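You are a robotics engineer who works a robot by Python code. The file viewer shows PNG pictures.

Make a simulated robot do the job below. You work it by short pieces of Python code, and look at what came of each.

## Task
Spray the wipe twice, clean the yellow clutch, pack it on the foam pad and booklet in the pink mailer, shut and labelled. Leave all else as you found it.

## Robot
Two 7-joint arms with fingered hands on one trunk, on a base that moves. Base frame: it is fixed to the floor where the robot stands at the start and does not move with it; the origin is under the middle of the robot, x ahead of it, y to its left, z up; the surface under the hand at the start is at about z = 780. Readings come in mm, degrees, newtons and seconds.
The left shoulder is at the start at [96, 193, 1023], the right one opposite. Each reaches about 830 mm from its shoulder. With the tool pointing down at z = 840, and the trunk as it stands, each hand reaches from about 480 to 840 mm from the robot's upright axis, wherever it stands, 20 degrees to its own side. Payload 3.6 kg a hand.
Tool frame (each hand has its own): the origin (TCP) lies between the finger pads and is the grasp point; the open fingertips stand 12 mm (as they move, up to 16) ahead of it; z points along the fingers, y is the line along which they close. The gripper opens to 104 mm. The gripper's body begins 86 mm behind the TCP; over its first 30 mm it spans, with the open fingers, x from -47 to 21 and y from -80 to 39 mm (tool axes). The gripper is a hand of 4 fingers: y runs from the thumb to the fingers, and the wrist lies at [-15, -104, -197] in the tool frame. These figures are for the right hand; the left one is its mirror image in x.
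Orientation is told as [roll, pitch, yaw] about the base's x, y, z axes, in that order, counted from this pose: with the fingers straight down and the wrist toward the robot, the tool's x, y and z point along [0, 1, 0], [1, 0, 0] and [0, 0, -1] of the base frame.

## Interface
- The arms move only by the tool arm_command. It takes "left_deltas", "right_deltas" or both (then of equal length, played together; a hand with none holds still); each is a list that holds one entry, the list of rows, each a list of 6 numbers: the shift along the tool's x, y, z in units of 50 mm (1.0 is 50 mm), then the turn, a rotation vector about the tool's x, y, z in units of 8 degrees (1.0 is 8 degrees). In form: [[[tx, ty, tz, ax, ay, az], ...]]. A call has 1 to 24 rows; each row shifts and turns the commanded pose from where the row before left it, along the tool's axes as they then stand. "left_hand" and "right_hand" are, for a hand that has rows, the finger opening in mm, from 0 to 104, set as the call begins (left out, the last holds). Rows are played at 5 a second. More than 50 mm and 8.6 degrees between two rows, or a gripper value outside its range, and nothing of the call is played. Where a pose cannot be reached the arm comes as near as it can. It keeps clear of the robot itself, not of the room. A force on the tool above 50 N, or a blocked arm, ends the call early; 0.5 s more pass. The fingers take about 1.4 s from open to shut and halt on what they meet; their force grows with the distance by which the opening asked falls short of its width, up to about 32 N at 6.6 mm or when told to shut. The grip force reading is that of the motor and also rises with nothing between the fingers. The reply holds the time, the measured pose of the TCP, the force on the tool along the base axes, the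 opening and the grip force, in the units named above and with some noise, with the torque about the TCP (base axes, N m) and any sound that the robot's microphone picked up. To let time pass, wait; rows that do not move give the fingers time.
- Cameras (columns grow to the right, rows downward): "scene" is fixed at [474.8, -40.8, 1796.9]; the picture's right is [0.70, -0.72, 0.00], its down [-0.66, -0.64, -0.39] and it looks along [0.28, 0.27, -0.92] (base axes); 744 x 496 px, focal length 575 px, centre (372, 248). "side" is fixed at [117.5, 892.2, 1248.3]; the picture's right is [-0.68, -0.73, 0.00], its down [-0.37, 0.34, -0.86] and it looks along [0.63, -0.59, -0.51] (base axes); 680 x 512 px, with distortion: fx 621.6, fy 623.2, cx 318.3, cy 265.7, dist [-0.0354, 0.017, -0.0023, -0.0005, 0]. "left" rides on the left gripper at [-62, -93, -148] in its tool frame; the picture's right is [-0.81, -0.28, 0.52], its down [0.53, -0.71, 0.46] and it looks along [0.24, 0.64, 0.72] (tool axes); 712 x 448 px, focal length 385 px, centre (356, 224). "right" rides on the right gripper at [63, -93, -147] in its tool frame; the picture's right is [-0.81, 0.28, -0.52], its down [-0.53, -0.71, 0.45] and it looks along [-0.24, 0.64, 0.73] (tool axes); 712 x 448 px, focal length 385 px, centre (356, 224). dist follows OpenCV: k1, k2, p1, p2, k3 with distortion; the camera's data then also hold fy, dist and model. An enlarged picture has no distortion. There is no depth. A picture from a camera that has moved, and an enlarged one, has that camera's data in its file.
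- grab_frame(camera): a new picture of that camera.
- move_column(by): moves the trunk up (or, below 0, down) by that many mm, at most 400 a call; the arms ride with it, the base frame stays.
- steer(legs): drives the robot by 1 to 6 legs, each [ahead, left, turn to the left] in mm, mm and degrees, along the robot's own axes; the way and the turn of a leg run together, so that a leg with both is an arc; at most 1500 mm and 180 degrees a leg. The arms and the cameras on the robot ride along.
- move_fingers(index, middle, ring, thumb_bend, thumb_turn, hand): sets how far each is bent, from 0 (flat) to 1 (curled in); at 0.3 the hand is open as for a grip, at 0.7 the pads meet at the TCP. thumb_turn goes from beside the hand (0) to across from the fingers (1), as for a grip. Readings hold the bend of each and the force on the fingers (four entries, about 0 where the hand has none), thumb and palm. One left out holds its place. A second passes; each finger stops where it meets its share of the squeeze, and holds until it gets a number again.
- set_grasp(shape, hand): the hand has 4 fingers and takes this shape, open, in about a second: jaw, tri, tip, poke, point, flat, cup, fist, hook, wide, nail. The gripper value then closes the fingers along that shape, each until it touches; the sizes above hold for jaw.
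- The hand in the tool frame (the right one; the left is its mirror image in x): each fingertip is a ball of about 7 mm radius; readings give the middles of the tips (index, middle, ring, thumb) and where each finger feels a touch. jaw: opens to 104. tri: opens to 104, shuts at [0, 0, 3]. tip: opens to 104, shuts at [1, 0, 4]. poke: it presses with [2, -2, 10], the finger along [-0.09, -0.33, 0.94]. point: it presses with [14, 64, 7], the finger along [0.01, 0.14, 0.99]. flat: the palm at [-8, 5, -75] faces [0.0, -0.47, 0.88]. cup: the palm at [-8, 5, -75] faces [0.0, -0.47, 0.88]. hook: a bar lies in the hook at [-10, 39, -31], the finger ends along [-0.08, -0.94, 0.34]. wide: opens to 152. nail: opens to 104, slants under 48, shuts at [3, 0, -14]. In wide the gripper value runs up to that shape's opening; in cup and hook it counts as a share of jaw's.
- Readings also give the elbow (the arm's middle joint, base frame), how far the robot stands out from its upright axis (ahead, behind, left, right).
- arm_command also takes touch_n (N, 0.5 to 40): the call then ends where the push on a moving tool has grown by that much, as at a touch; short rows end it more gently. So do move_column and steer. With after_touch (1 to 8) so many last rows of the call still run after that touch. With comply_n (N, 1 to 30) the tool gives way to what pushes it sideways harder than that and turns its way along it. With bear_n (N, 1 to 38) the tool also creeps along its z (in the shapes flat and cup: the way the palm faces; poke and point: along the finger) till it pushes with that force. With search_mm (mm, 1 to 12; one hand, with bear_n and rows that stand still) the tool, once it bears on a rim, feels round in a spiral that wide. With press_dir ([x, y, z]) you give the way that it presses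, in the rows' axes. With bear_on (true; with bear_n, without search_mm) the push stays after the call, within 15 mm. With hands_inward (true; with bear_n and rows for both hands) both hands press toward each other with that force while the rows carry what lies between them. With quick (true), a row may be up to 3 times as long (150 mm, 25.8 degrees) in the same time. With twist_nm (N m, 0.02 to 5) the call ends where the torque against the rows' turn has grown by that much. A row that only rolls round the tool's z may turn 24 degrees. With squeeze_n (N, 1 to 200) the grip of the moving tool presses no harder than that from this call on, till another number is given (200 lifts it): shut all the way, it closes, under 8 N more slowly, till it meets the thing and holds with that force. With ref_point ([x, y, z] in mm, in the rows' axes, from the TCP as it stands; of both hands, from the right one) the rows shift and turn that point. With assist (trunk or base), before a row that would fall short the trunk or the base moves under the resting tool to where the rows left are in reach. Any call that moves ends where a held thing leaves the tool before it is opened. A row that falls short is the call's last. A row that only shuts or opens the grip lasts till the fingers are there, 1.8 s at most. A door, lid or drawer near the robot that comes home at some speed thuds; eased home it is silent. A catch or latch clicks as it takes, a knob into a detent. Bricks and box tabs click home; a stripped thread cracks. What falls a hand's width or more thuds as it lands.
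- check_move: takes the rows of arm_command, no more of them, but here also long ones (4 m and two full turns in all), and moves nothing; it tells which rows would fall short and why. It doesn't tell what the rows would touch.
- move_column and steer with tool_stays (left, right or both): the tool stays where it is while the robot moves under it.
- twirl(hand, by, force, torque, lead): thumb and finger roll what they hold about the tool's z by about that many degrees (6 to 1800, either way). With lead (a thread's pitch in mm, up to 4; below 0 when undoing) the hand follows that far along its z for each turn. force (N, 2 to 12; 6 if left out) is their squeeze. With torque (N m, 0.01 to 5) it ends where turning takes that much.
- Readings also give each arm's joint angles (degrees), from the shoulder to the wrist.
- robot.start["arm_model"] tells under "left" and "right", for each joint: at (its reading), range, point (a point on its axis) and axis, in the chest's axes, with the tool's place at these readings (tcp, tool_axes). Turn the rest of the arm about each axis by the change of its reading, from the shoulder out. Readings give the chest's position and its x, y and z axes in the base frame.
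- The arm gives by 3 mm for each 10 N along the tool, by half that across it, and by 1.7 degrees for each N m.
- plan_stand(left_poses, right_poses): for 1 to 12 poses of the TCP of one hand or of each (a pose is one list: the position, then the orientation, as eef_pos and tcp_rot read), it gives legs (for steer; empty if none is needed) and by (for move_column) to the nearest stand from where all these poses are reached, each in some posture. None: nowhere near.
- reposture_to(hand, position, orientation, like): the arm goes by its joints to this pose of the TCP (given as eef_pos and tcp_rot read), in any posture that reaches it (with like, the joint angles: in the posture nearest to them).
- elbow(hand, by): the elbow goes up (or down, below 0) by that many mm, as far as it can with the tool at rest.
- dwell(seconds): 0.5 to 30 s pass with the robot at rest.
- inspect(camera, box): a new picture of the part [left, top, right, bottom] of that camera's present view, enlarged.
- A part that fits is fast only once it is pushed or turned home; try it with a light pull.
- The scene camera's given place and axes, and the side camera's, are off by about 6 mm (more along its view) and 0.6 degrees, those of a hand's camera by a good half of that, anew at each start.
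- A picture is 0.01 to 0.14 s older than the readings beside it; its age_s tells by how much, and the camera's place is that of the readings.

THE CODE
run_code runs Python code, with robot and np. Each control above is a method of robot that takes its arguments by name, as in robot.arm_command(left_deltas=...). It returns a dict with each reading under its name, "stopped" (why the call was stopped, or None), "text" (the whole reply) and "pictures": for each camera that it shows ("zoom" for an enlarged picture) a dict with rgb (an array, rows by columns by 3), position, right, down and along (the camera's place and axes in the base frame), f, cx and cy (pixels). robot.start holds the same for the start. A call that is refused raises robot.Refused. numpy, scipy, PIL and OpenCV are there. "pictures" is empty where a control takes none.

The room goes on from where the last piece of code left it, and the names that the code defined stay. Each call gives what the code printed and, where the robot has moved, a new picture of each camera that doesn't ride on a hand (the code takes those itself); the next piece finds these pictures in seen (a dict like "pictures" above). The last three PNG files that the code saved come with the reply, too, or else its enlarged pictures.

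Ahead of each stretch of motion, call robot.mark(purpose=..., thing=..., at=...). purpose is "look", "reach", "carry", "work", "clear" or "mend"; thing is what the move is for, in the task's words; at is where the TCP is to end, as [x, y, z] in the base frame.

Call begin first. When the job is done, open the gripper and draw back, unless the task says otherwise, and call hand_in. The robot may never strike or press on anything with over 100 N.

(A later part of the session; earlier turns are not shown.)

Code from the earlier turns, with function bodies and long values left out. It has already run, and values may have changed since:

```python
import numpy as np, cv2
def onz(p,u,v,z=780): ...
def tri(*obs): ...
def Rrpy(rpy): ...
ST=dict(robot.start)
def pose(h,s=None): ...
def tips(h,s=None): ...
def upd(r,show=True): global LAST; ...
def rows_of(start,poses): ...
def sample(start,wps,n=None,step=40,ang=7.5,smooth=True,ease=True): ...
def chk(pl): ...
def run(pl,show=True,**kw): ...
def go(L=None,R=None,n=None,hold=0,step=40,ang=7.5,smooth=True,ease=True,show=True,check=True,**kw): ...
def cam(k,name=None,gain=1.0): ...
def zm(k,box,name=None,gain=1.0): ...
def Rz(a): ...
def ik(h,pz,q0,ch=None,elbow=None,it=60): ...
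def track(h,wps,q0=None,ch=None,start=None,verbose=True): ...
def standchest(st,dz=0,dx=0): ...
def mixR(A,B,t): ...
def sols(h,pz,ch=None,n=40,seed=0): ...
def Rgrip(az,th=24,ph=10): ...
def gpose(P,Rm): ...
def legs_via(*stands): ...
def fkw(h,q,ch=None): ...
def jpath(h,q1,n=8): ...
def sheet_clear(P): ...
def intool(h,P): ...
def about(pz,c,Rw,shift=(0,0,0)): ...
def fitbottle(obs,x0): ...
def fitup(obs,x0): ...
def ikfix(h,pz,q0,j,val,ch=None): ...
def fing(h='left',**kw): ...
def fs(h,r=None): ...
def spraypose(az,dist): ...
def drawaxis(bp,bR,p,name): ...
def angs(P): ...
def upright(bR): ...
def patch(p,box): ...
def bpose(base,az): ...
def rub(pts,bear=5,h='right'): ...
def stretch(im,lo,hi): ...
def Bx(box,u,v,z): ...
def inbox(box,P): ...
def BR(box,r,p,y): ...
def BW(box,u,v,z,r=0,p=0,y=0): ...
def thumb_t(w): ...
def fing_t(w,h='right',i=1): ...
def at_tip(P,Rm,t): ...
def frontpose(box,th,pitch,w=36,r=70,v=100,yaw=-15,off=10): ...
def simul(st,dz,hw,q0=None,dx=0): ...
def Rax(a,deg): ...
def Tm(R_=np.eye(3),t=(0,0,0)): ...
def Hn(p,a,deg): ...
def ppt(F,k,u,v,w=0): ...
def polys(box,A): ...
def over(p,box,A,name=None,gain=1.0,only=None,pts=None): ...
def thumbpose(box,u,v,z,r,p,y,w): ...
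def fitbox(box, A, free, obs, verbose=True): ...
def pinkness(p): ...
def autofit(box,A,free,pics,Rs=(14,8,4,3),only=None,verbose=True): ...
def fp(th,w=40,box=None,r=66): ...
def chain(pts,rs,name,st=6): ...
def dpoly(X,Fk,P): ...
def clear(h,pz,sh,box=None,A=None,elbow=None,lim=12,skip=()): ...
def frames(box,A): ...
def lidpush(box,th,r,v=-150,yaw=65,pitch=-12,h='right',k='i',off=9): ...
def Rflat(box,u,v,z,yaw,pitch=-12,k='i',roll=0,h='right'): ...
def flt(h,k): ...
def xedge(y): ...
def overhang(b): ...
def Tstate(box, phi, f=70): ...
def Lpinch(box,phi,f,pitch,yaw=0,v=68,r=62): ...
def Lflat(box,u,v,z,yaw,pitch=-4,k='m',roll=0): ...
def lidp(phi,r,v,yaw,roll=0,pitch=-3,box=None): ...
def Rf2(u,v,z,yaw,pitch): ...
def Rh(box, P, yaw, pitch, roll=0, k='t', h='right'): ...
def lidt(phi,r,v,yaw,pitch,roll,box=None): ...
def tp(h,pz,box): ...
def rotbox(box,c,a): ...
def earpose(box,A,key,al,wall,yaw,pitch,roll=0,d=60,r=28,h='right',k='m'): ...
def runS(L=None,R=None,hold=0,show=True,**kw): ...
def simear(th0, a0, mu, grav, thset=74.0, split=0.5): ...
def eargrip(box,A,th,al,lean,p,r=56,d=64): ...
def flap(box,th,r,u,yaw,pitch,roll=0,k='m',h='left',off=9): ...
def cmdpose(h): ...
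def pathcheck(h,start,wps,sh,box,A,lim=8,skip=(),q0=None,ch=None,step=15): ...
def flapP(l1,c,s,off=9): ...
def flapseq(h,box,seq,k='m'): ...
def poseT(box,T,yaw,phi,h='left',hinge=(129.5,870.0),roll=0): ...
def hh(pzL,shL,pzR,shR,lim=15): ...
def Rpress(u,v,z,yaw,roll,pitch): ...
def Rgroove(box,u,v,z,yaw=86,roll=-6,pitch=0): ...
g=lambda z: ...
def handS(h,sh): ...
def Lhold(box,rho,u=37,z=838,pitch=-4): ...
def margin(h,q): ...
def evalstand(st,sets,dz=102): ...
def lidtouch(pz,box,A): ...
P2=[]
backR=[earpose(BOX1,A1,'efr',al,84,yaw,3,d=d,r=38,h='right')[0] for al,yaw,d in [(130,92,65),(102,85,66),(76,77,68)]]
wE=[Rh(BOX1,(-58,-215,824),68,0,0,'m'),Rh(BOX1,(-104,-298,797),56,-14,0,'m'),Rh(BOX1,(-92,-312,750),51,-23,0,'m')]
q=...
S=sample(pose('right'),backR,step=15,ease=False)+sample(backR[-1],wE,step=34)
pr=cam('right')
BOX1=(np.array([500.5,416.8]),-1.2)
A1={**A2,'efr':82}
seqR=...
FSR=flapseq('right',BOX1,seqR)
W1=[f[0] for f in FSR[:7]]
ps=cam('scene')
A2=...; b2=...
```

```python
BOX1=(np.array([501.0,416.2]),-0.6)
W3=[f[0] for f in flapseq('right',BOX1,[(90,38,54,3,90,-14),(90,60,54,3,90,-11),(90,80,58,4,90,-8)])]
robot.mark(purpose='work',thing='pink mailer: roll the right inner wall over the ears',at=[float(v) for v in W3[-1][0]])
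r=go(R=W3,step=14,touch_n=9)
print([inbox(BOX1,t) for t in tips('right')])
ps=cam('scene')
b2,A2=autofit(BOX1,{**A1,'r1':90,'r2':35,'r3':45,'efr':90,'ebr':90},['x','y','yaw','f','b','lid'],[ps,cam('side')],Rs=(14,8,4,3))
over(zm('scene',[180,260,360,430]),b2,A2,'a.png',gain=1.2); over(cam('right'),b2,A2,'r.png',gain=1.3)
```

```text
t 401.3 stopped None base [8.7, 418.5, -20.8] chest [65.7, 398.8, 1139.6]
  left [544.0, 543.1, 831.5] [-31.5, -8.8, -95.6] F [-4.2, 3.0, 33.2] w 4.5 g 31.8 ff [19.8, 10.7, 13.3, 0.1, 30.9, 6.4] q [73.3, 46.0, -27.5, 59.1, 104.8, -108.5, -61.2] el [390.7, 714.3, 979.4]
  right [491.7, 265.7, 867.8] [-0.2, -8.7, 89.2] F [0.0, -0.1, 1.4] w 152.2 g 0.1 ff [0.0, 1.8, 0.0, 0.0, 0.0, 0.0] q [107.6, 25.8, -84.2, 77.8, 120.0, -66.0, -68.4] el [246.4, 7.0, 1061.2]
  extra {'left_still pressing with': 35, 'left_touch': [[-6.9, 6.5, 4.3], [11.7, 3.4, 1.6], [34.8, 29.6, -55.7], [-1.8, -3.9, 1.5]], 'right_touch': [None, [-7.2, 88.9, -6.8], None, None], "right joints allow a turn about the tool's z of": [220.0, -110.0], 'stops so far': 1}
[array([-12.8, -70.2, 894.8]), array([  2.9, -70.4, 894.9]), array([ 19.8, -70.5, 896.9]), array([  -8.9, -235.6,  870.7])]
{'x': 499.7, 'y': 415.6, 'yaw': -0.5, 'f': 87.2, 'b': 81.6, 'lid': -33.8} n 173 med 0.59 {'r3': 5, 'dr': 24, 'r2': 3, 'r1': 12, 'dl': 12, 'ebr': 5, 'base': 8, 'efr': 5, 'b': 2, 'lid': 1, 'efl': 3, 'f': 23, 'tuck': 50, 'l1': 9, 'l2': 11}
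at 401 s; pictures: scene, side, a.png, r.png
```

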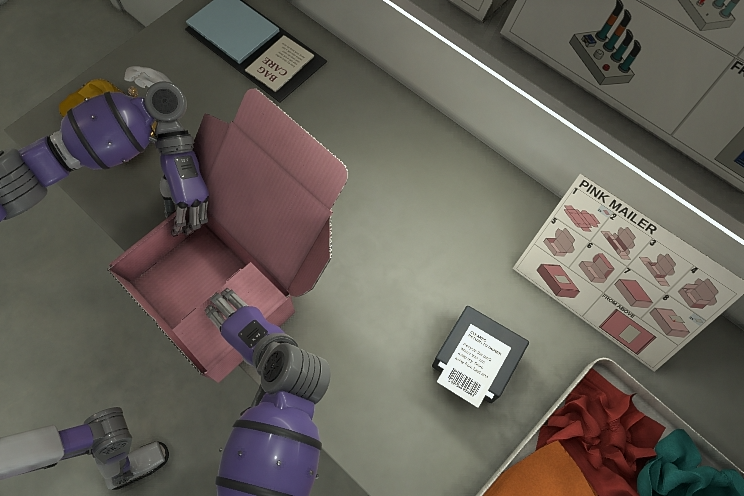

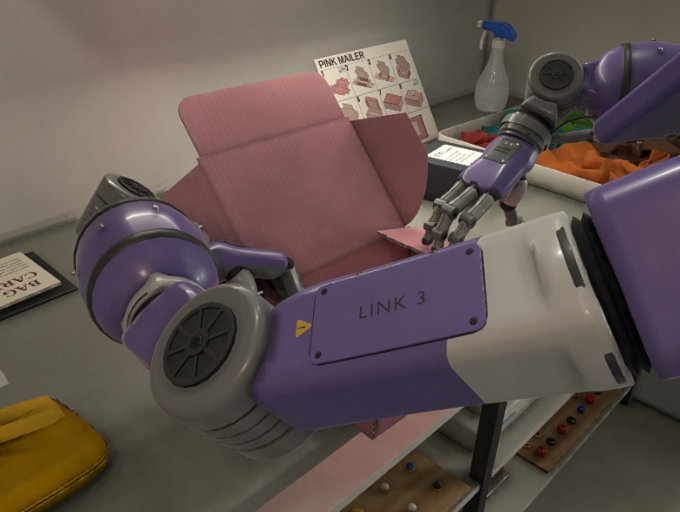

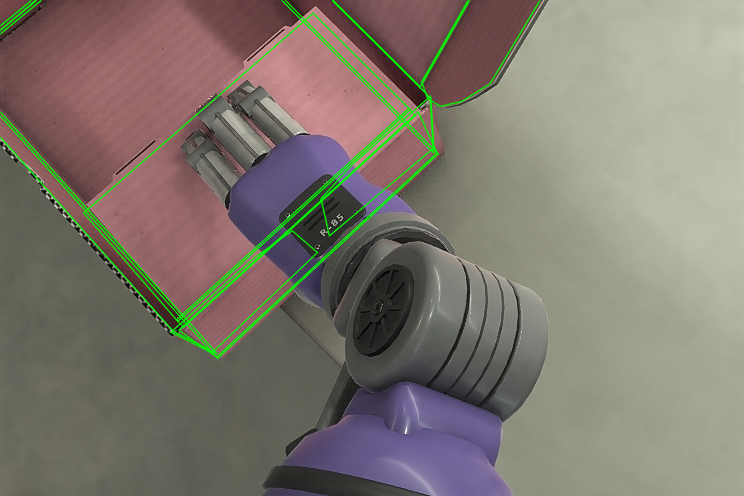

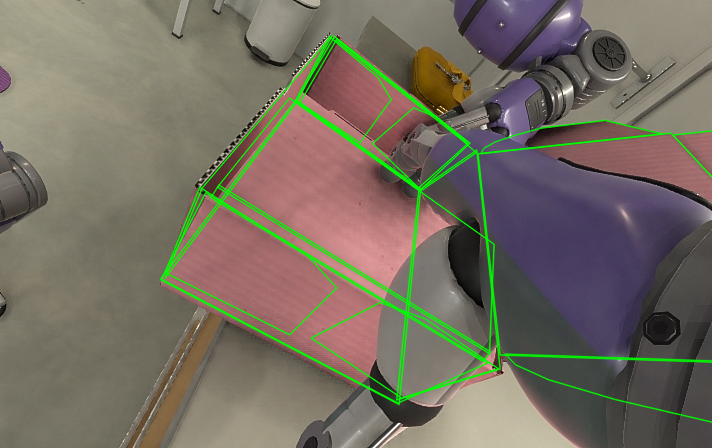

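```python
BOX1=(np.array([500.3,415.8]),-0.5)
finR=(Bx(BOX1,24,-133,836),Rz(BOX1[1]+90)@Rrpy([0,-5,0]))
mid=flapseq('right',BOX1,[(90,92,68,18,90,-6.5)])[0][0]
r=go(R=[mid,finR],step=12,touch_n=9)
print([inbox(BOX1,t) for t in tips('right')])
if r['stopped'] is None:
    r=fing('right',thumb_bend=0.72); print([inbox(BOX1,t) for t in tips('right')])
over(zm('scene',[180,260,360,430]),BOX1,{**A2,'r3':70},'a.png',gain=1.2); cam('right','r.png',gain=1.3)
```

```text
t 403.7 stopped None base [8.7, 418.4, -20.8] chest [65.7, 398.9, 1139.6]
  left [544.3, 543.1, 831.5] [-31.5, -8.8, -95.6] F [-4.8, 1.9, 34.9] w 4.5 g 31.9 ff [20.1, 10.9, 13.4, 0.0, 31.1, 6.2] q [73.4, 45.9, -27.5, 59.0, 104.7, -108.6, -61.3] el [392.3, 713.7, 983.1]
  right [523.5, 281.4, 835.9] [0.0, -4.9, 89.5] F [-0.3, 0.4, 2.2] w 151.9 g 0.1 ff [0.2, 2.0, 0.1, 0.0, 0.0, 0.1] q [106.7, 16.6, -85.5, 65.6, 116.9, -67.3, -71.2] el [274.1, 48.6, 1057.6]
  extra {'left_still pressing with': 35, 'left_touch': [[-7.3, 6.0, 3.4], [10.9, 2.4, 1.9], [34.7, 29.5, -55.7], [-1.7, -4.0, 2.4]], 'right_touch': [None, [-10.4, 81.6, -8.2], None, None], "right joints allow a turn about the tool's z of": [40.0, -40.0], 'stops so far': 1}
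[array([ 17.1, -53.1, 857. ]), array([ 36.5, -51.6, 855.2]), array([ 51.7, -52.2, 859.5]), array([  23.6, -218.8,  844.4])]
t 405.0 tips [[7.3, 82.6, -14.1], [-11.9, 83.6, -13.7], [-27.3, 83.7, -16.5], [-9.8, -14.2, 5.0]] bend [0.14, 0.16, 0.12, 0.33, 1.0] ff [0.1, 1.9, 0.0, 0.1, 0.0, 0.0] touch [None, [-10.9, 81.8, -7.7], None, None] F [-1.41, 0.71, 2.2] {}
[array([ 17.1, -53.2, 856.9]), array([ 36.3, -52.2, 856.6]), array([ 51.7, -52.3, 859.4]), array([  34.2, -148. ,  829.6])]
at 405 s; pictures: scene, side, a.png, r.png
```

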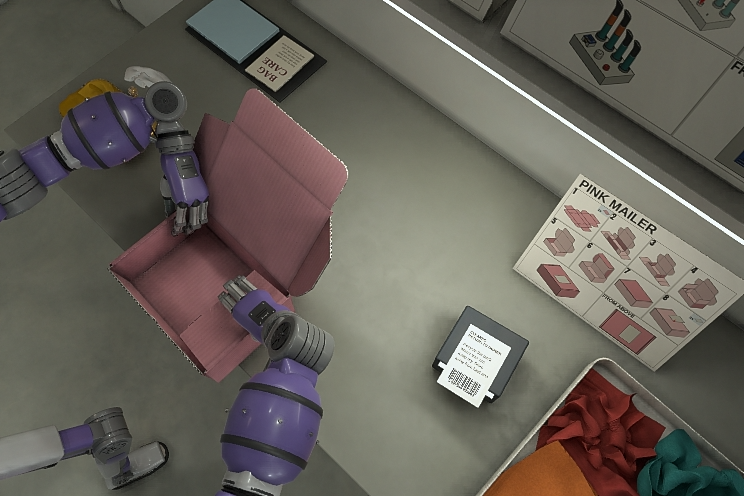

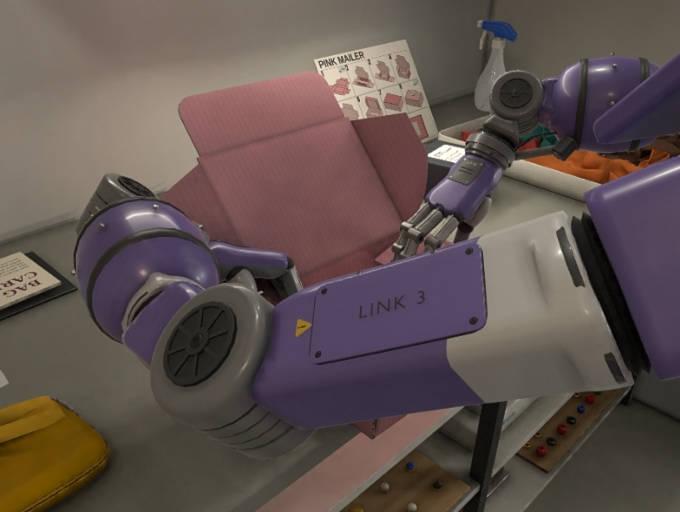

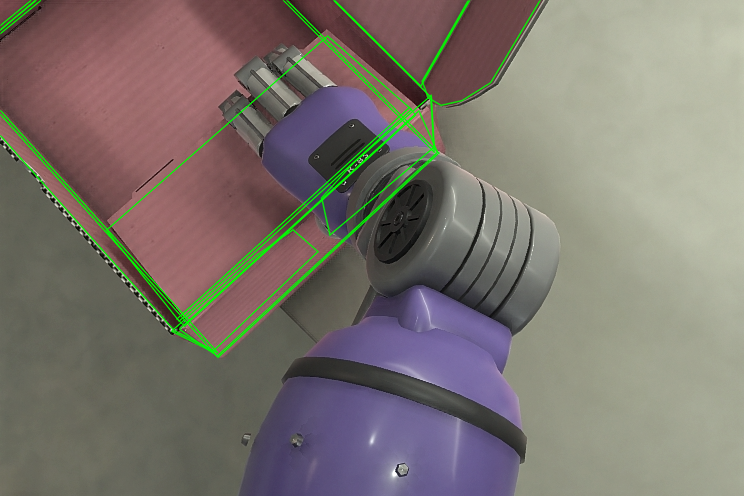

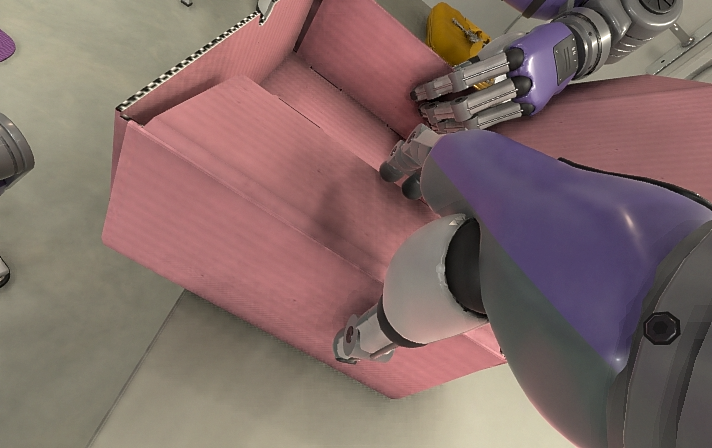

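```python
r=fing('right',index=0.68,middle=0.68,ring=0.68,thumb_bend=0.72,thumb_turn=1.0)
print(r['stopped'],[inbox(BOX1,t) for t in tips('right')])
if max(ST['right_bend'][:3])<0.55:
    r=fing('right',index=0.68,middle=0.68,ring=0.68); print(r['stopped'],[inbox(BOX1,t) for t in tips('right')])
cam('right','r.png',gain=1.3); zm('right',[90,80,250,180],'r2.png',gain=1.3)
```

```text
t 406.3 tips [[13.9, 64.7, -1.1], [-16.6, 50.1, 6.6], [-36.0, 40.3, -1.0], [-0.5, -9.3, 3.3]] bend [0.28, 0.37, 0.44, 0.73, 1.0] ff [0.0, 1.4, 1.8, 0.2, 2.2, 0.1] touch [None, [-16.4, 45.0, 9.9], [-36.3, 37.0, 2.0], [0.2, -4.0, 3.9]] F [-0.75, 1.9, 1.46] {}
None [array([ 10.6, -69.5, 841.9]), array([ 41. , -83.5, 833. ]), array([ 60.4, -93.9, 839.8]), array([  24.8, -142.9,  831.6])]
t 407.6 tips [[7.1, 24.4, 5.6], [-11.7, 24.8, 7.4], [-27.3, 24.7, -0.5], [1.8, -2.1, 1.3]] bend [0.54, 0.54, 0.57, 0.74, 1.0] ff [1.9, 5.0, 0.6, 0.1, 15.9, 0.0] touch [[8.0, 19.7, 6.4], [-11.9, 19.8, 7.5], [-27.8, 18.9, 0.2], [1.8, 2.4, 2.3]] F [-0.09, -3.96, 0.29] {}
None [array([  16.4, -114.1,  829.4]), array([  35.2, -113.7,  827.5]), array([  50.8, -114.4,  835.3]), array([  21.6, -140.9,  831.7])]
at 408 s; pictures: scene, side, r.png, r2.png
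```

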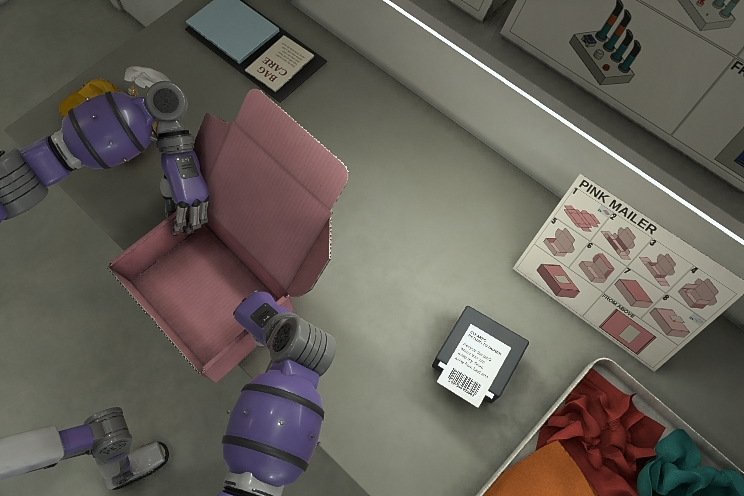

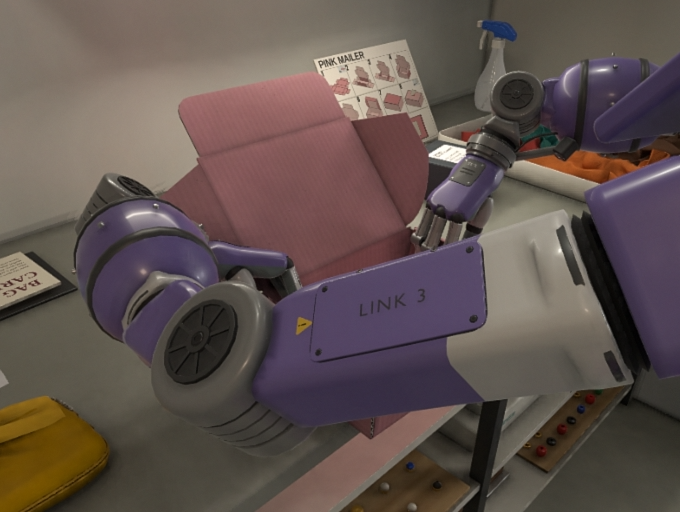

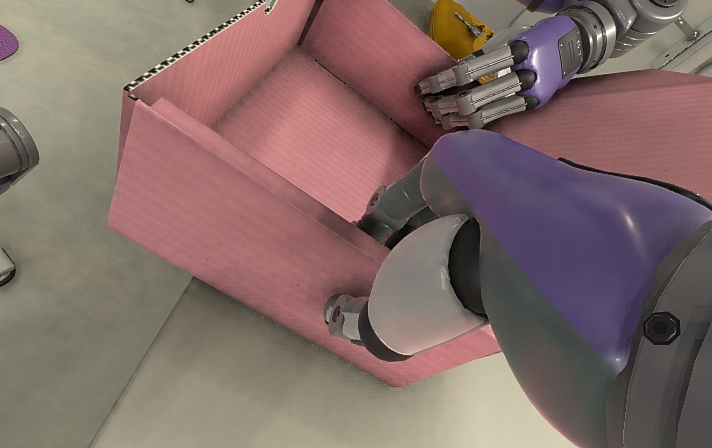

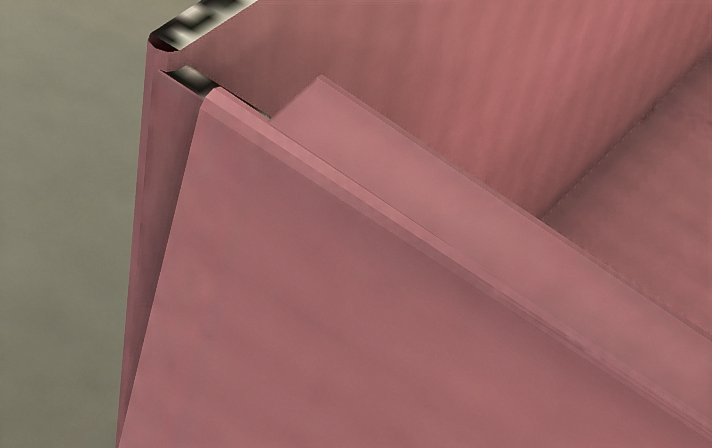

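```python
def Lgroove(box,u,v,z,yaw=-88,roll=-4): return at_tip(Bx(box,u,v,z),Rz(box[1])@Rax([0,1,0],roll)@Rz(yaw)@Rrpy([0,0,0]),np.array([0,0,3.]))
L0=pose('left'); vax=Rz(BOX1[1])@np.array([0,1,0.]); piv=L0[0]+L0[1]@np.array([3,0,3.])
wL=[about(L0,piv,Rax(vax,-14),(-6,0,24)),Lgroove(BOX1,8,105,900,-92,6),Lgroove(BOX1,-30,-20,912,-89,-3),Lgroove(BOX1,-36,-118,900)]
A1={**A2,'r1':90,'r2':45,'r3':125,'lid':-30}
q=pathcheck('left',L0,wL,32.0,BOX1,A1,lim=1,skip=('ebl',))
print(hh(wL[-1],32.0,pose('right'),14.0),hh(Lgroove(BOX1,-36,-128,870),0.0,pose('right'),14.0))
Lc=cmdpose('left'); Lc=(Lc[0]+[0,0,-6],Lc[1]); print(Lc[0]-L0[0])
SL=[(Lc[0]+[0,0,8],mixR(Lc[1],L0[1],0.5)),L0]+sample(L0,wL,step=36)
R0=pose('right'); SR=[(R0[0]+[0,0,-4],R0[1])]+[(R0[0]+[0,0,-8],R0[1])]*(len(SL)-1)
robot.mark(purpose='reach',thing='pink mailer: top of the right wall',at=[float(v) for v in wL[-1][0]])
pl={'left_deltas':[rows_of(Lc,SL)],'right_deltas':[rows_of(R0,SR)]}; chk(pl)
r=run(pl,left_hand=32)
ps=cam('scene'); pd=cam('side')
b2,A2=autofit(BOX1,{**A1,'lid':-18,'dl':-3},['x','y','yaw','f','b','lid','dl'],[ps,pd],Rs=(30,22,14,8,4,3))
print([inbox(b2,t) for t in tips('right')],[inbox(b2,t) for t in tips('left')])
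over(cam('left'),b2,A2,'l.png',gain=1.3,only=['r1','r2','r3','f','base']); over(cam('right'),b2,A2,'r.png',gain=1.3,only=['r1','r2','r3','f','base'])
```

```text
(0, [42.0, 128.0, 837.0], 0, ['lid:palm 1', 'dl:palm 1'])
left end q [ 76.5  33.9 -40.4 119.2  65.  -85.1  -7.4]
Lr-Rpalm 2 Lr-Rpalm 4
[ -1.7  -0.8 -14.7]
14 rows: every row is in reach
left fingertips at the last pose, as now bent (base frame): [[458.0, 290.0, 896.0], [475.0, 292.0, 899.0], [489.0, 294.0, 904.0], [460.0, 308.0, 899.0]]
right fingertips at the last pose, as now bent (base frame): [[517.0, 307.0, 823.0], [536.0, 307.0, 821.0], [552.0, 307.0, 829.0], [522.0, 280.0, 826.0]]
t 411.5 stopped None base [8.7, 418.4, -20.8] chest [68.6, 400.0, 1140.2]
  left [462.5, 299.3, 901.2] [3.6, 0.6, -88.6] F [0.5, -0.4, -0.5] w 30.4 g 0.1 ff [0.0, 0.0, 0.0, 0.1, 0.0, 0.0] q [78.3, 35.1, -43.0, 119.0, 66.1, -84.0, -6.3] el [408.4, 652.8, 963.1]
  right [524.9, 283.8, 830.8] [0.0, -4.9, 89.5] F [0.2, -1.5, 12.1] w 11.6 g 16.9 ff [5.2, 7.3, 4.6, 0.0, 16.7, 0.0] q [106.3, 16.2, -85.5, 65.1, 116.6, -67.1, -71.6] el [275.2, 51.6, 1054.7]
  extra {'right_touch': [[7.4, 12.9, 6.6], [-11.9, 12.3, 7.2], [-24.5, 12.0, -0.8], [0.2, -2.9, 4.4]], "left joints allow a turn about the tool's z of": [180.0, -70.0], "right joints allow a turn about the tool's z of": [40.0, -40.0], 'stops so far': 1}
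{'x': 495.9, 'y': 419.4, 'yaw': -2.3, 'f': 93.3, 'b': 72.1, 'lid': -6.0, 'dl': -0.1} n 162 med 0.83 {'r3': 2, 'dr': 11, 'r2': 2, 'r1': 6, 'dl': 28, 'ebr': 1, 'base': 24, 'efr': 3, 'lid': 2, 'efl': 2, 'ebl': 4, 'f': 14, 'tuck': 49, 'l1': 9, 'l2': 5}
[array([  26.5, -116.3,  826.5]), array([  46.2, -116.5,  826.4]), array([  58.8, -117.3,  833.7]), array([  34.7, -141.9,  825.4])] [array([ -32.8, -145.3,  896.8]), array([ -14.6, -143. ,  897.8]), array([  -0.7, -143.1,  902.7]), array([-30.2, -96.9, 898.8])]
at 412 s; pictures: scene, side, l.png, r.png
```

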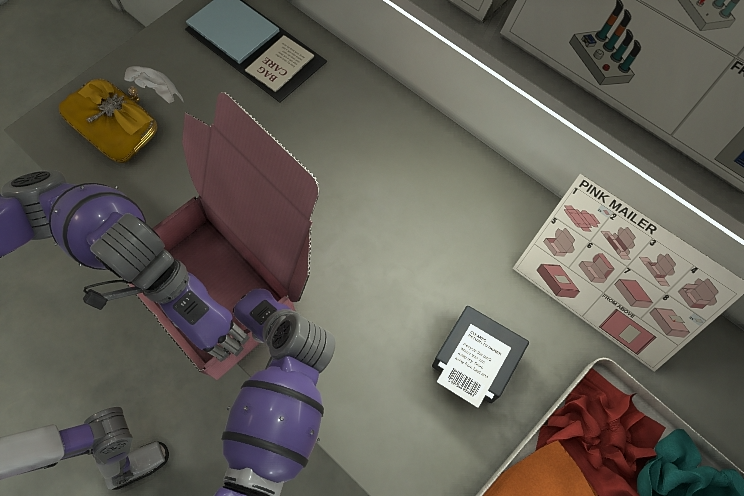

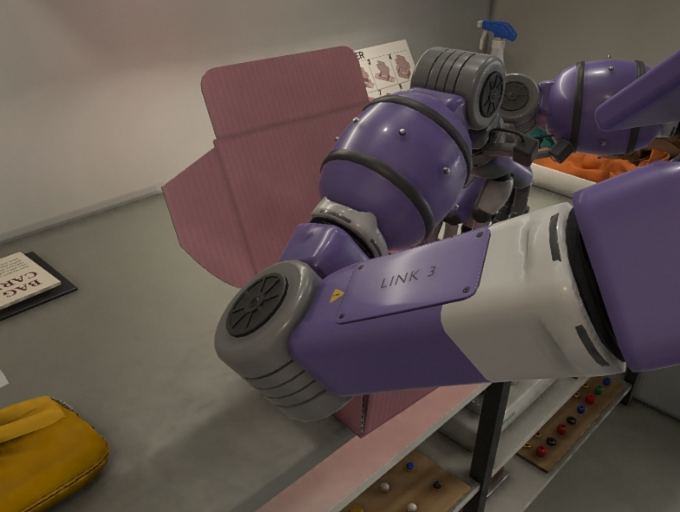

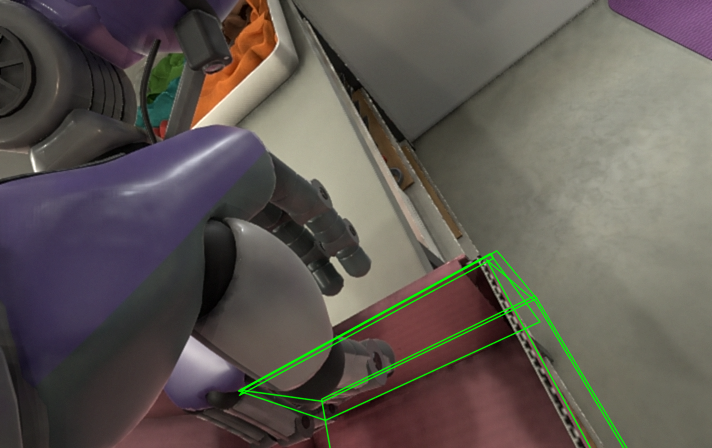

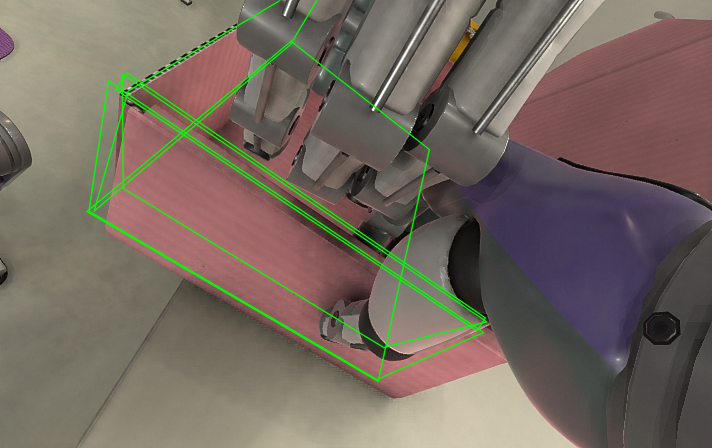

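```python
zl=zm('left',[420,235,520,305],'l.png',gain=1.8); zr=zm('right',[105,75,205,140],'r.png',gain=1.3)
print([inbox(BOX1,t) for t in tips('right')],[inbox(BOX1,t) for t in tips('left')])
```

```text
[array([  18.5, -113.4,  826.5]), array([  38.2, -114.3,  826.4]), array([  50.8, -115.5,  833.7]), array([  25.9, -139.3,  825.4])] [array([ -41.6, -140.7,  896.8]), array([ -23.4, -138.9,  897.8]), array([  -9.6, -139.5,  902.7]), array([-37.6, -92.3, 898.8])]
at 412 s; pictures: l.png, r.png
```

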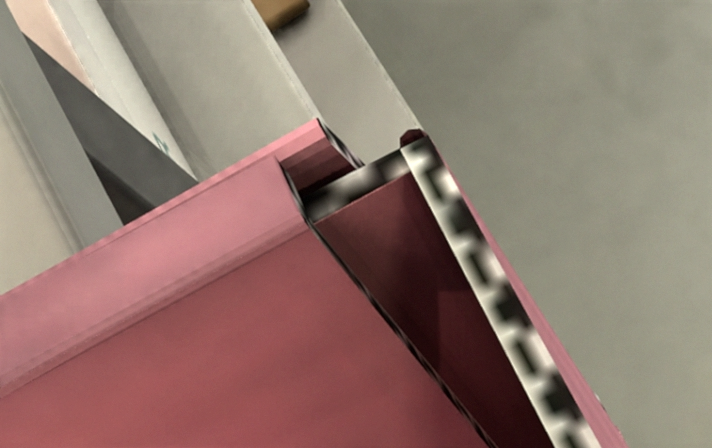

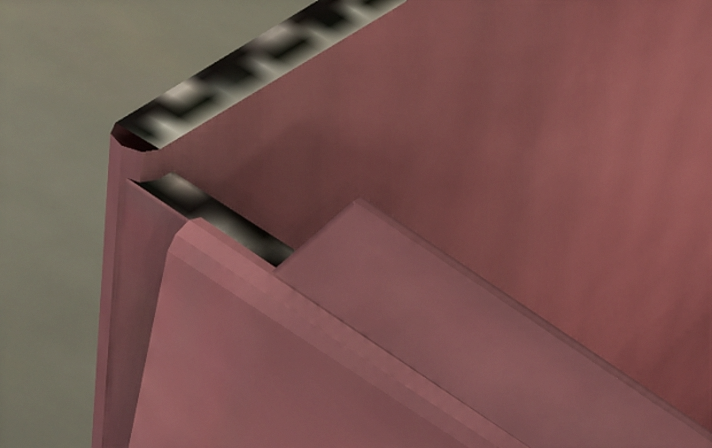

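```python
for a,b in (((303,210),(357,201)),((319,119),(192,221)),((277,158),(277,267))):
    X,e=tri((zl,*a),(zr,*b)); print(inbox(BOX1,X),e)
print(inbox(BOX1,onz(zl,0,385,869)),inbox(BOX1,onz(zl,303,212,869)),inbox(BOX1,onz(zr,712,428,869)),inbox(BOX1,onz(zr,357,201,869)))
for u in (-40,-44,-48): print(u,[hh(Lgroove(BOX1,u,-127,z,-88,-4),0.0,pose('right'),14.0) for z in (895,880,866)])
print('table edge u',inbox(BOX1,[xedge(290),290,780]))
```

```text
[ -79.9 -125.1  867.5] [0.6, 0.6]
[ -84.2 -131.6  866.6] [0.6, 0.6]
[ -80.  -130.8  866.3] [0.8, 0.8]
[ -51.9 -124.2  869. ] [ -79.5 -123.9  869. ] [ -60.2 -126.7  869. ] [ -79.8 -126.9  869. ]
-40 ['Lr-Rpalm 8', 'Lr-Rpalm 9', 'Lpalm-Rpalm 10']
-44 ['Lr-Rpalm 12', 'Lr-Rpalm 13', 'Lpalm-Rpalm 13']
-48 ['Lr-Rpalm 16', 'Lr-Rpalm 17', 'Lpalm-Rpalm 17']
table edge u [ -43.3 -126.2  780. ]
at 412 s; pictures: none, as the robot has not moved
```

```python
gL=lambda z: Lgroove(BOX1,-42,-127,z,-89,-3)
R0=pose('right'); n=6
SL=sample(pose('left'),[gL(892),gL(880)],n=n); SR=[(R0[0]+[0,0,4],R0[1])]+[(R0[0]+[0,0,7],R0[1])]*(n-1)
robot.mark(purpose='work',thing='pink mailer: press the right inner wall home',at=[float(v) for v in gL(872)[0]])
r=runS(L=SL,R=SR,left_hand=0)
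fs('right'); print([inbox(BOX1,t) for t in tips('right')],[inbox(BOX1,t) for t in tips('left')])
zl=zm('left',[300,250,540,448],'l.png',gain=1.8); zr=zm('right',[105,75,345,230],'r.png',gain=1.3)
```

```text
t 413.2 stopped None base [8.7, 418.4, -20.8] chest [69.3, 399.5, 1139.7]
  left [457.1, 288.8, 883.0] [3.0, 0.0, -89.2] F [0.5, 1.0, 0.5] w 0.0 g 23.3 ff [0.0, 0.0, 0.0, 0.1, 0.0, 0.0] q [76.2, 34.0, -44.4, 118.0, 64.0, -81.5, -7.2] el [402.2, 648.0, 951.5]
  right [524.9, 281.4, 832.6] [0.1, -4.5, 89.6] F [-0.7, 0.2, 3.0] w 11.6 g 13.9 ff [4.3, 5.8, 4.2, 0.0, 13.9, 0.0] q [106.5, 16.2, -85.5, 65.1, 116.4, -67.4, -71.2] el [276.8, 53.8, 1057.1]
  extra {'right_touch': [[6.8, 12.2, 5.9], [-12.6, 12.7, 6.5], [-24.0, 11.4, -0.8], [0.5, -2.3, 4.6]], "left joints allow a turn about the tool's z of": [130.0, -70.0], "right joints allow a turn about the tool's z of": [40.0, -40.0], 'stops so far': 1}
t 413.2 tips [[7.3, 17.9, 5.9], [-12.4, 17.0, 5.9], [-25.0, 16.5, -1.5], [-0.1, -8.0, 4.7]] bend [0.6, 0.6, 0.64, 0.7, 1.0] ff [4.3, 5.8, 4.2, 0.0, 13.9, 0.0] touch [[6.8, 12.2, 5.9], [-12.6, 12.7, 6.5], [-24.0, 11.4, -0.8], [0.5, -2.3, 4.6]] F None {}
[array([  18.4, -115.9,  828.1]), array([  38.1, -116.7,  828. ]), array([  50.7, -117.8,  835.3]), array([  25.9, -141.8,  827.3])] [array([ -47.9, -131.4,  877.5]), array([ -30.4, -130.7,  879.9]), array([ -16. , -131.9,  884.4]), array([ -42.8, -119.6,  880.3])]
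at 413 s; pictures: scene, side, l.png, r.png
```

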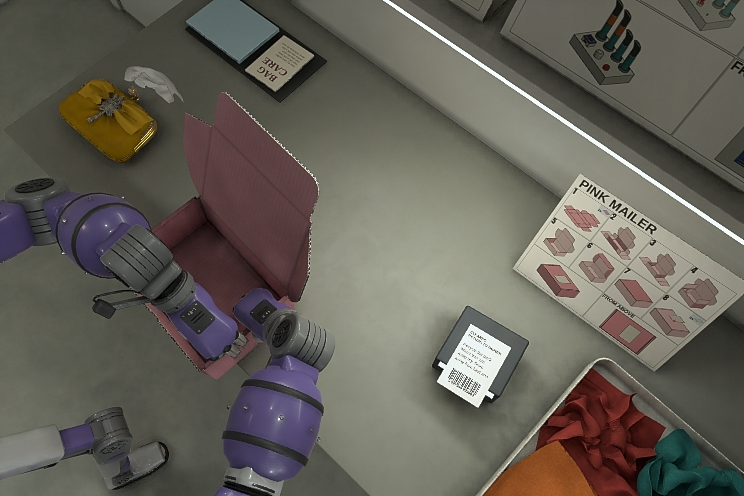

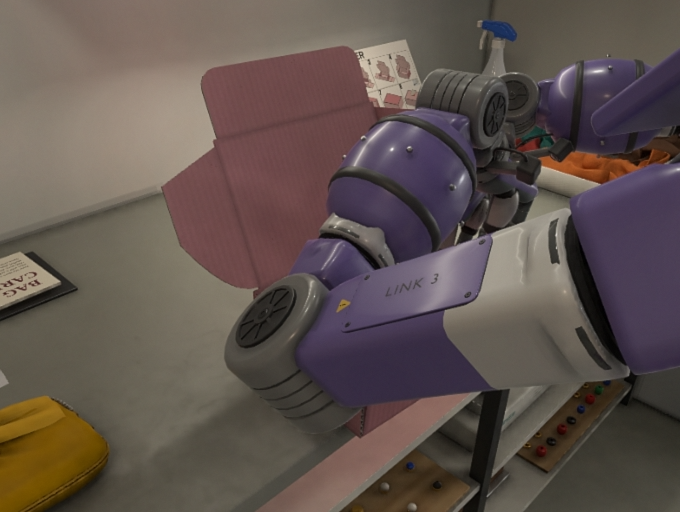

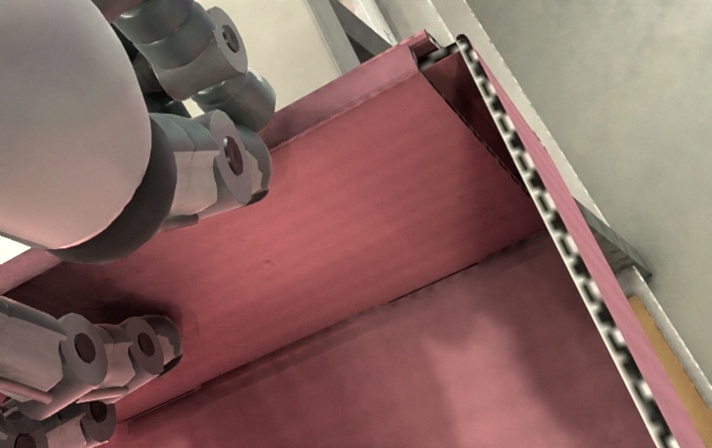

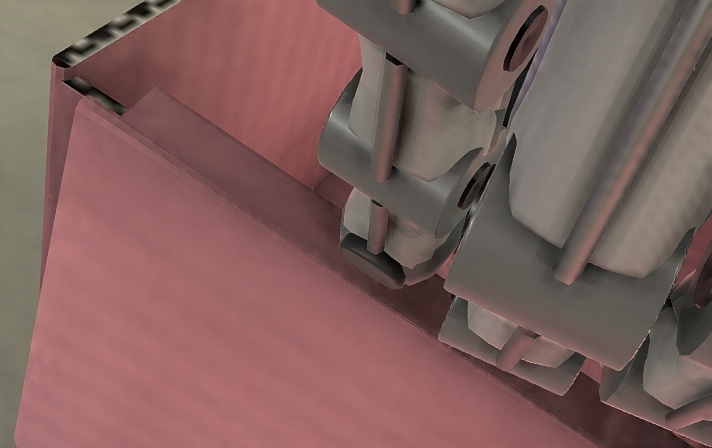

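```python
r=fing('right',index=0.72,middle=0.72,ring=0.72,thumb_bend=0.74)
print(r['stopped'],[inbox(BOX1,t) for t in tips('right')],ST['left_wrist_force'])
zl=zm('left',[300,250,540,448],'l.png',gain=1.8)
```

```text
t 415.1 tips [[7.2, 15.4, 5.2], [-11.3, 11.0, 4.6], [-28.8, 5.9, -0.3], [3.2, -5.7, 0.1]] bend [0.62, 0.67, 0.71, 0.68, 1.0] ff [12.5, 6.9, 4.4, 0.0, 23.8, 0.0] touch [[7.6, 11.0, 5.2], [-8.8, 5.9, 3.9], [-26.7, 1.7, -1.1], [1.9, -0.2, 1.1]] F [-0.09, 0.42, 0.55] {}
None [array([  17.4, -116.1,  829.9]), array([  35.9, -120.5,  830.1]), array([  53.4, -126. ,  834.5]), array([  21.5, -137.6,  833.2])] [0.3, -0.3, 0.6]
at 415 s; pictures: scene, side, l.png
```

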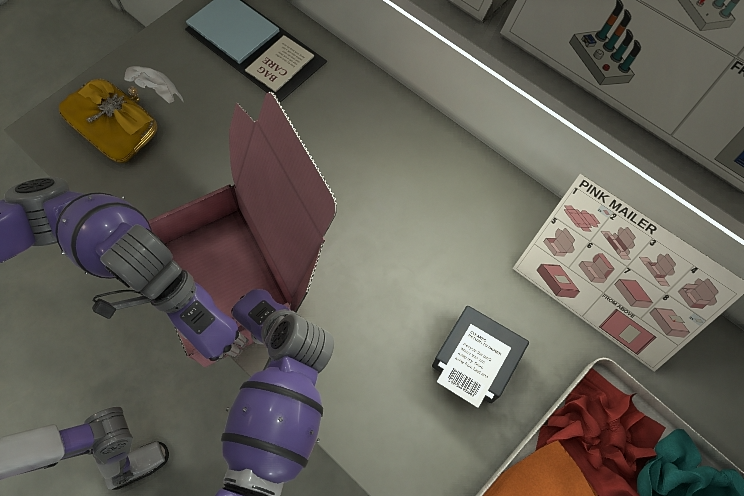

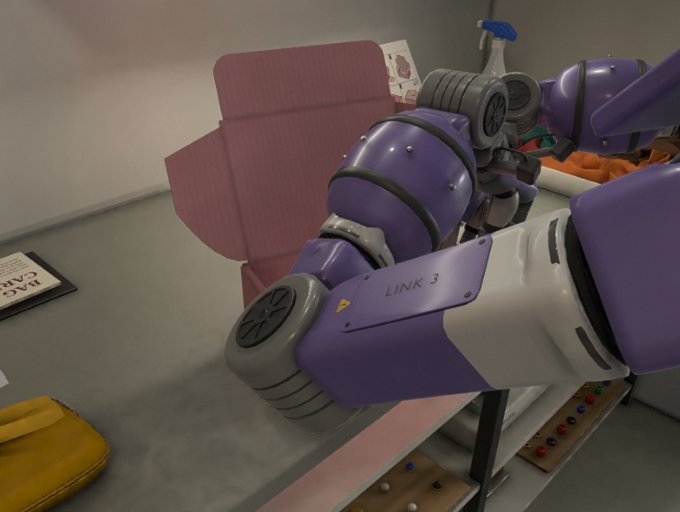

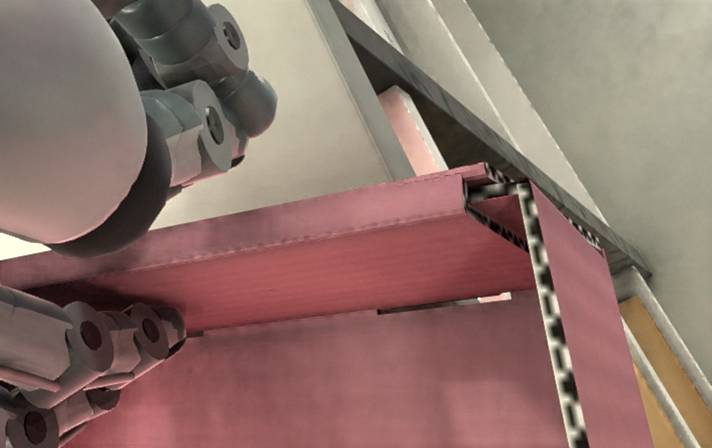

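```python
c=Bx(BOX1,22,-127,0)[:2]; ang=-15; b0=(c+(Rz(ang)[:2,:2]@(Bx(BOX1,3,0,0)[:2]-c))+[0,2],BOX1[1]+ang)
ps=cam('scene'); pd=cam('side'); pl_=cam('left')
A1={**A1,'r1':90,'r2':70,'r3':110,'efr':90,'ebr':90,'f':85,'b':83,'lid':-16,'dl':-1}
b2,A2=autofit(b0,A1,['x','y','yaw','lid'],[ps,pd,pl_],Rs=(14,8,4,3))
print([inbox(b2,t) for t in tips('right')],[inbox(b2,t) for t in tips('left')],overhang(b2))
zl=zm('left',[420,290,520,360],'l.png',gain=1.8); zr=zm('right',[125,45,245,125],'r.png',gain=1.3); over(zm('scene',[130,80,360,380]),b2,A2,'a.png',gain=1.3)
```

```text
{'x': 539.5, 'y': 422.7, 'yaw': -17.6, 'lid': -17.6} n 163 med 0.73 {'dr': 9, 'r2': 1, 'r1': 13, 'dl': 30, 'ebr': 2, 'base': 3, 'efr': 9, 'b': 5, 'lid': 2, 'ebl': 4, 'f': 6, 'tuck': 52, 'l1': 15, 'l2': 12}
[array([  15.4, -124.3,  829.9]), array([  34.4, -123.1,  830.1]), array([  52.8, -123.2,  834.5]), array([  25.6, -143.6,  833.2])] [array([ -42.1, -158.1,  878.4]), array([ -26.6, -150.9,  880.5]), array([ -11.7, -148.1,  884.8]), array([ -37. , -152.8,  883.1])] [-103, -45, 41, 91]
at 415 s; pictures: l.png, r.png, a.png
```

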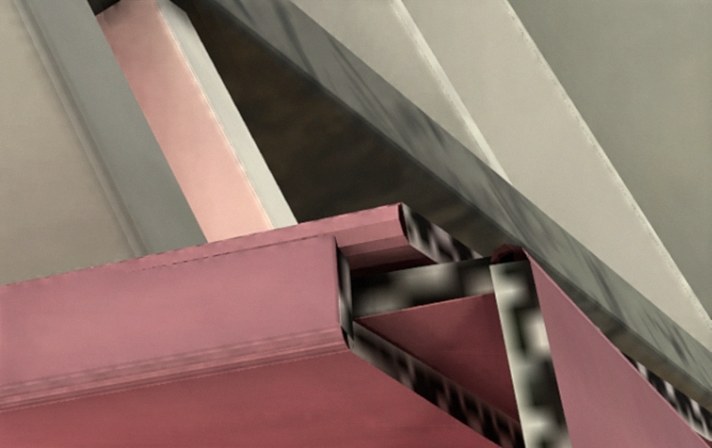

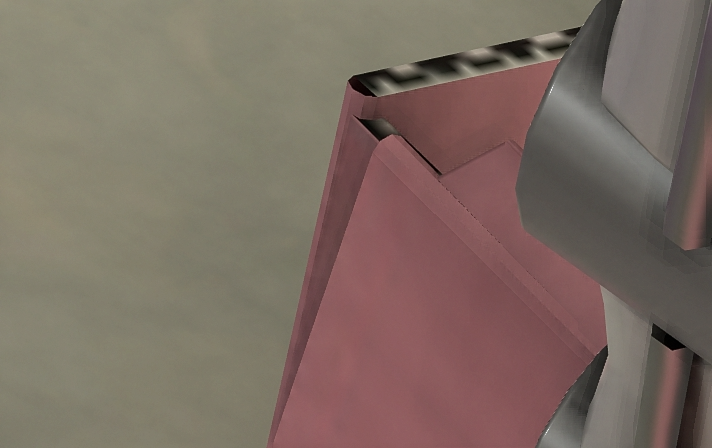

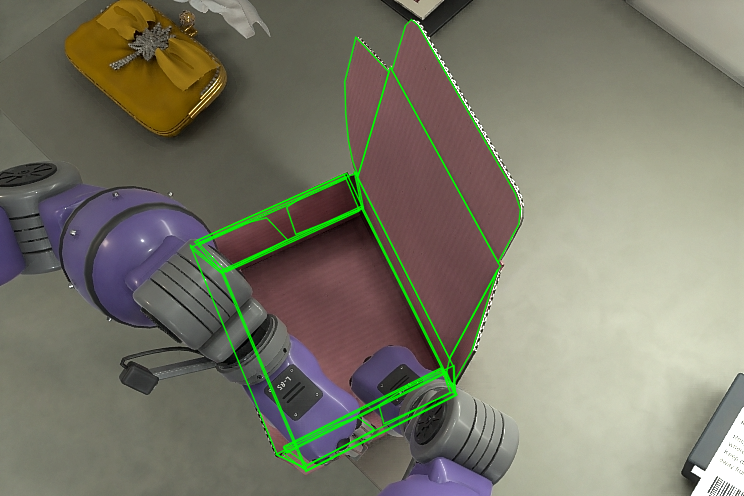

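```python
BOX1=b2
for a,b in (((340,330),(508,143)),((399,205),(388,137)),((335,238),(441,177))):
    X,e=tri((zl,*a),(zr,*b)); print(inbox(BOX1,X),e)
print(inbox(BOX1,onz(zl,0,385,868.5)),inbox(BOX1,onz(zl,340,330,868.5)))
pl_=cam('left'); print(inbox(BOX1,onz(pl_,345,353,868.5)))
print([inbox(BOX1,pose('right')[0]+pose('right')[1]@np.array(t)) for t in LAST['right_touch'] if t is not None])
print('table edge u',inbox(BOX1,[xedge(305),305,780]))
for u in (-40,-44,-48):
    g_=Lgroove(BOX1,u,-129,870,-88,-3); print(u,hh(g_,0.0,pose('right'),10.0),track('left',[g_],verbose=False)[0])
```

```text
[ -81.5 -132.5  874.5] [0.2, 0.2]
[ -85.7 -139.5  873. ] [0.0, 0.0]
[ -81.5 -138.4  872.8] [0.1, 0.1]
[ -56.  -134.1  868.5] [ -79.4 -134.   868.5]
[ -19.9 -138.2  868.5]
[array([  16.4, -128.6,  829.5]), array([  33.6, -128.7,  830.4]), array([  52. , -127.8,  835. ]), array([  25.2, -137.9,  832.7])]
table edge u [ -44.4 -137.5  780. ]
-40 Lr-Rpalm 14 [ 76.4  37.  -43.6 112.5  77.3 -81.1 -29. ]
-44 Lr-Rpalm 18 [ 76.   37.3 -43.5 113.4  77.2 -81.1 -28.4]
-48 Lpalm-Rpalm 22 [ 75.7  37.6 -43.5 114.4  77.1 -81.  -27.8]
at 415 s; pictures: none, as the robot has not moved
```

```python
gL=lambda z,v=-132.5: Lgroove(BOX1,-38,v,z,-88,-3)
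R0=pose('right'); n=5
L0=pose('left'); SL=sample(L0,[(L0[0]+[0,4,8],L0[1]),gL(889),gL(884)],n=n); SR=[(R0[0]+[0,0,-4],R0[1])]+[(R0[0]+[0,0,-8],R0[1])]*(n-1)
r=runS(L=SL,R=SR)
fs('right'); print([inbox(BOX1,t) for t in tips('left')],r.get('heard'))
zl=zm('left',[330,240,510,370],'l.png',gain=1.8); zr=zm('right',[125,45,365,205],'r.png',gain=1.3)
```

```text
t 416.4 stopped None base [8.7, 418.4, -20.8] chest [68.8, 399.5, 1139.7]
  left [463.9, 307.4, 884.2] [3.0, -0.5, -105.7] F [-0.4, 0.1, 0.0] w 0.0 g 32.0 ff [0.1, 0.0, 0.0, 0.0, 0.1, 0.0] q [77.7, 36.0, -42.7, 111.9, 78.1, -82.5, -28.5] el [407.4, 656.2, 962.9]
  right [524.2, 283.9, 829.1] [0.1, -4.8, 89.6] F [-0.7, -0.3, 7.8] w 5.6 g 25.2 ff [12.2, 7.4, 5.3, 0.0, 26.2, 0.0] q [105.9, 16.6, -85.2, 65.6, 116.1, -67.0, -71.4] el [274.0, 50.3, 1050.5]
  extra {'right_touch': [[7.8, 10.4, 4.5], [-10.3, 6.3, 3.9], [-27.3, 1.4, -0.7], [1.3, -0.1, 0.5]], "left joints allow a turn about the tool's z of": [160.0, -90.0], "right joints allow a turn about the tool's z of": [40.0, -40.0], 'stops so far': 1}
t 416.4 tips [[7.2, 15.4, 5.2], [-11.3, 11.0, 4.6], [-28.8, 5.9, -0.3], [3.2, -5.0, -0.2]] bend [0.62, 0.67, 0.71, 0.68, 1.0] ff [12.2, 7.4, 5.3, 0.0, 26.2, 0.0] touch [[7.8, 10.4, 4.5], [-10.3, 6.3, 3.9], [-27.3, 1.4, -0.7], [1.3, -0.1, 0.5]] F None {}
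[array([ -42.7, -137. ,  879.6]), array([ -25.9, -134.5,  881.7]), array([ -10.7, -136. ,  886. ]), array([ -36.4, -133.3,  884.4])] None
at 416 s; pictures: scene, side, l.png, r.png
```

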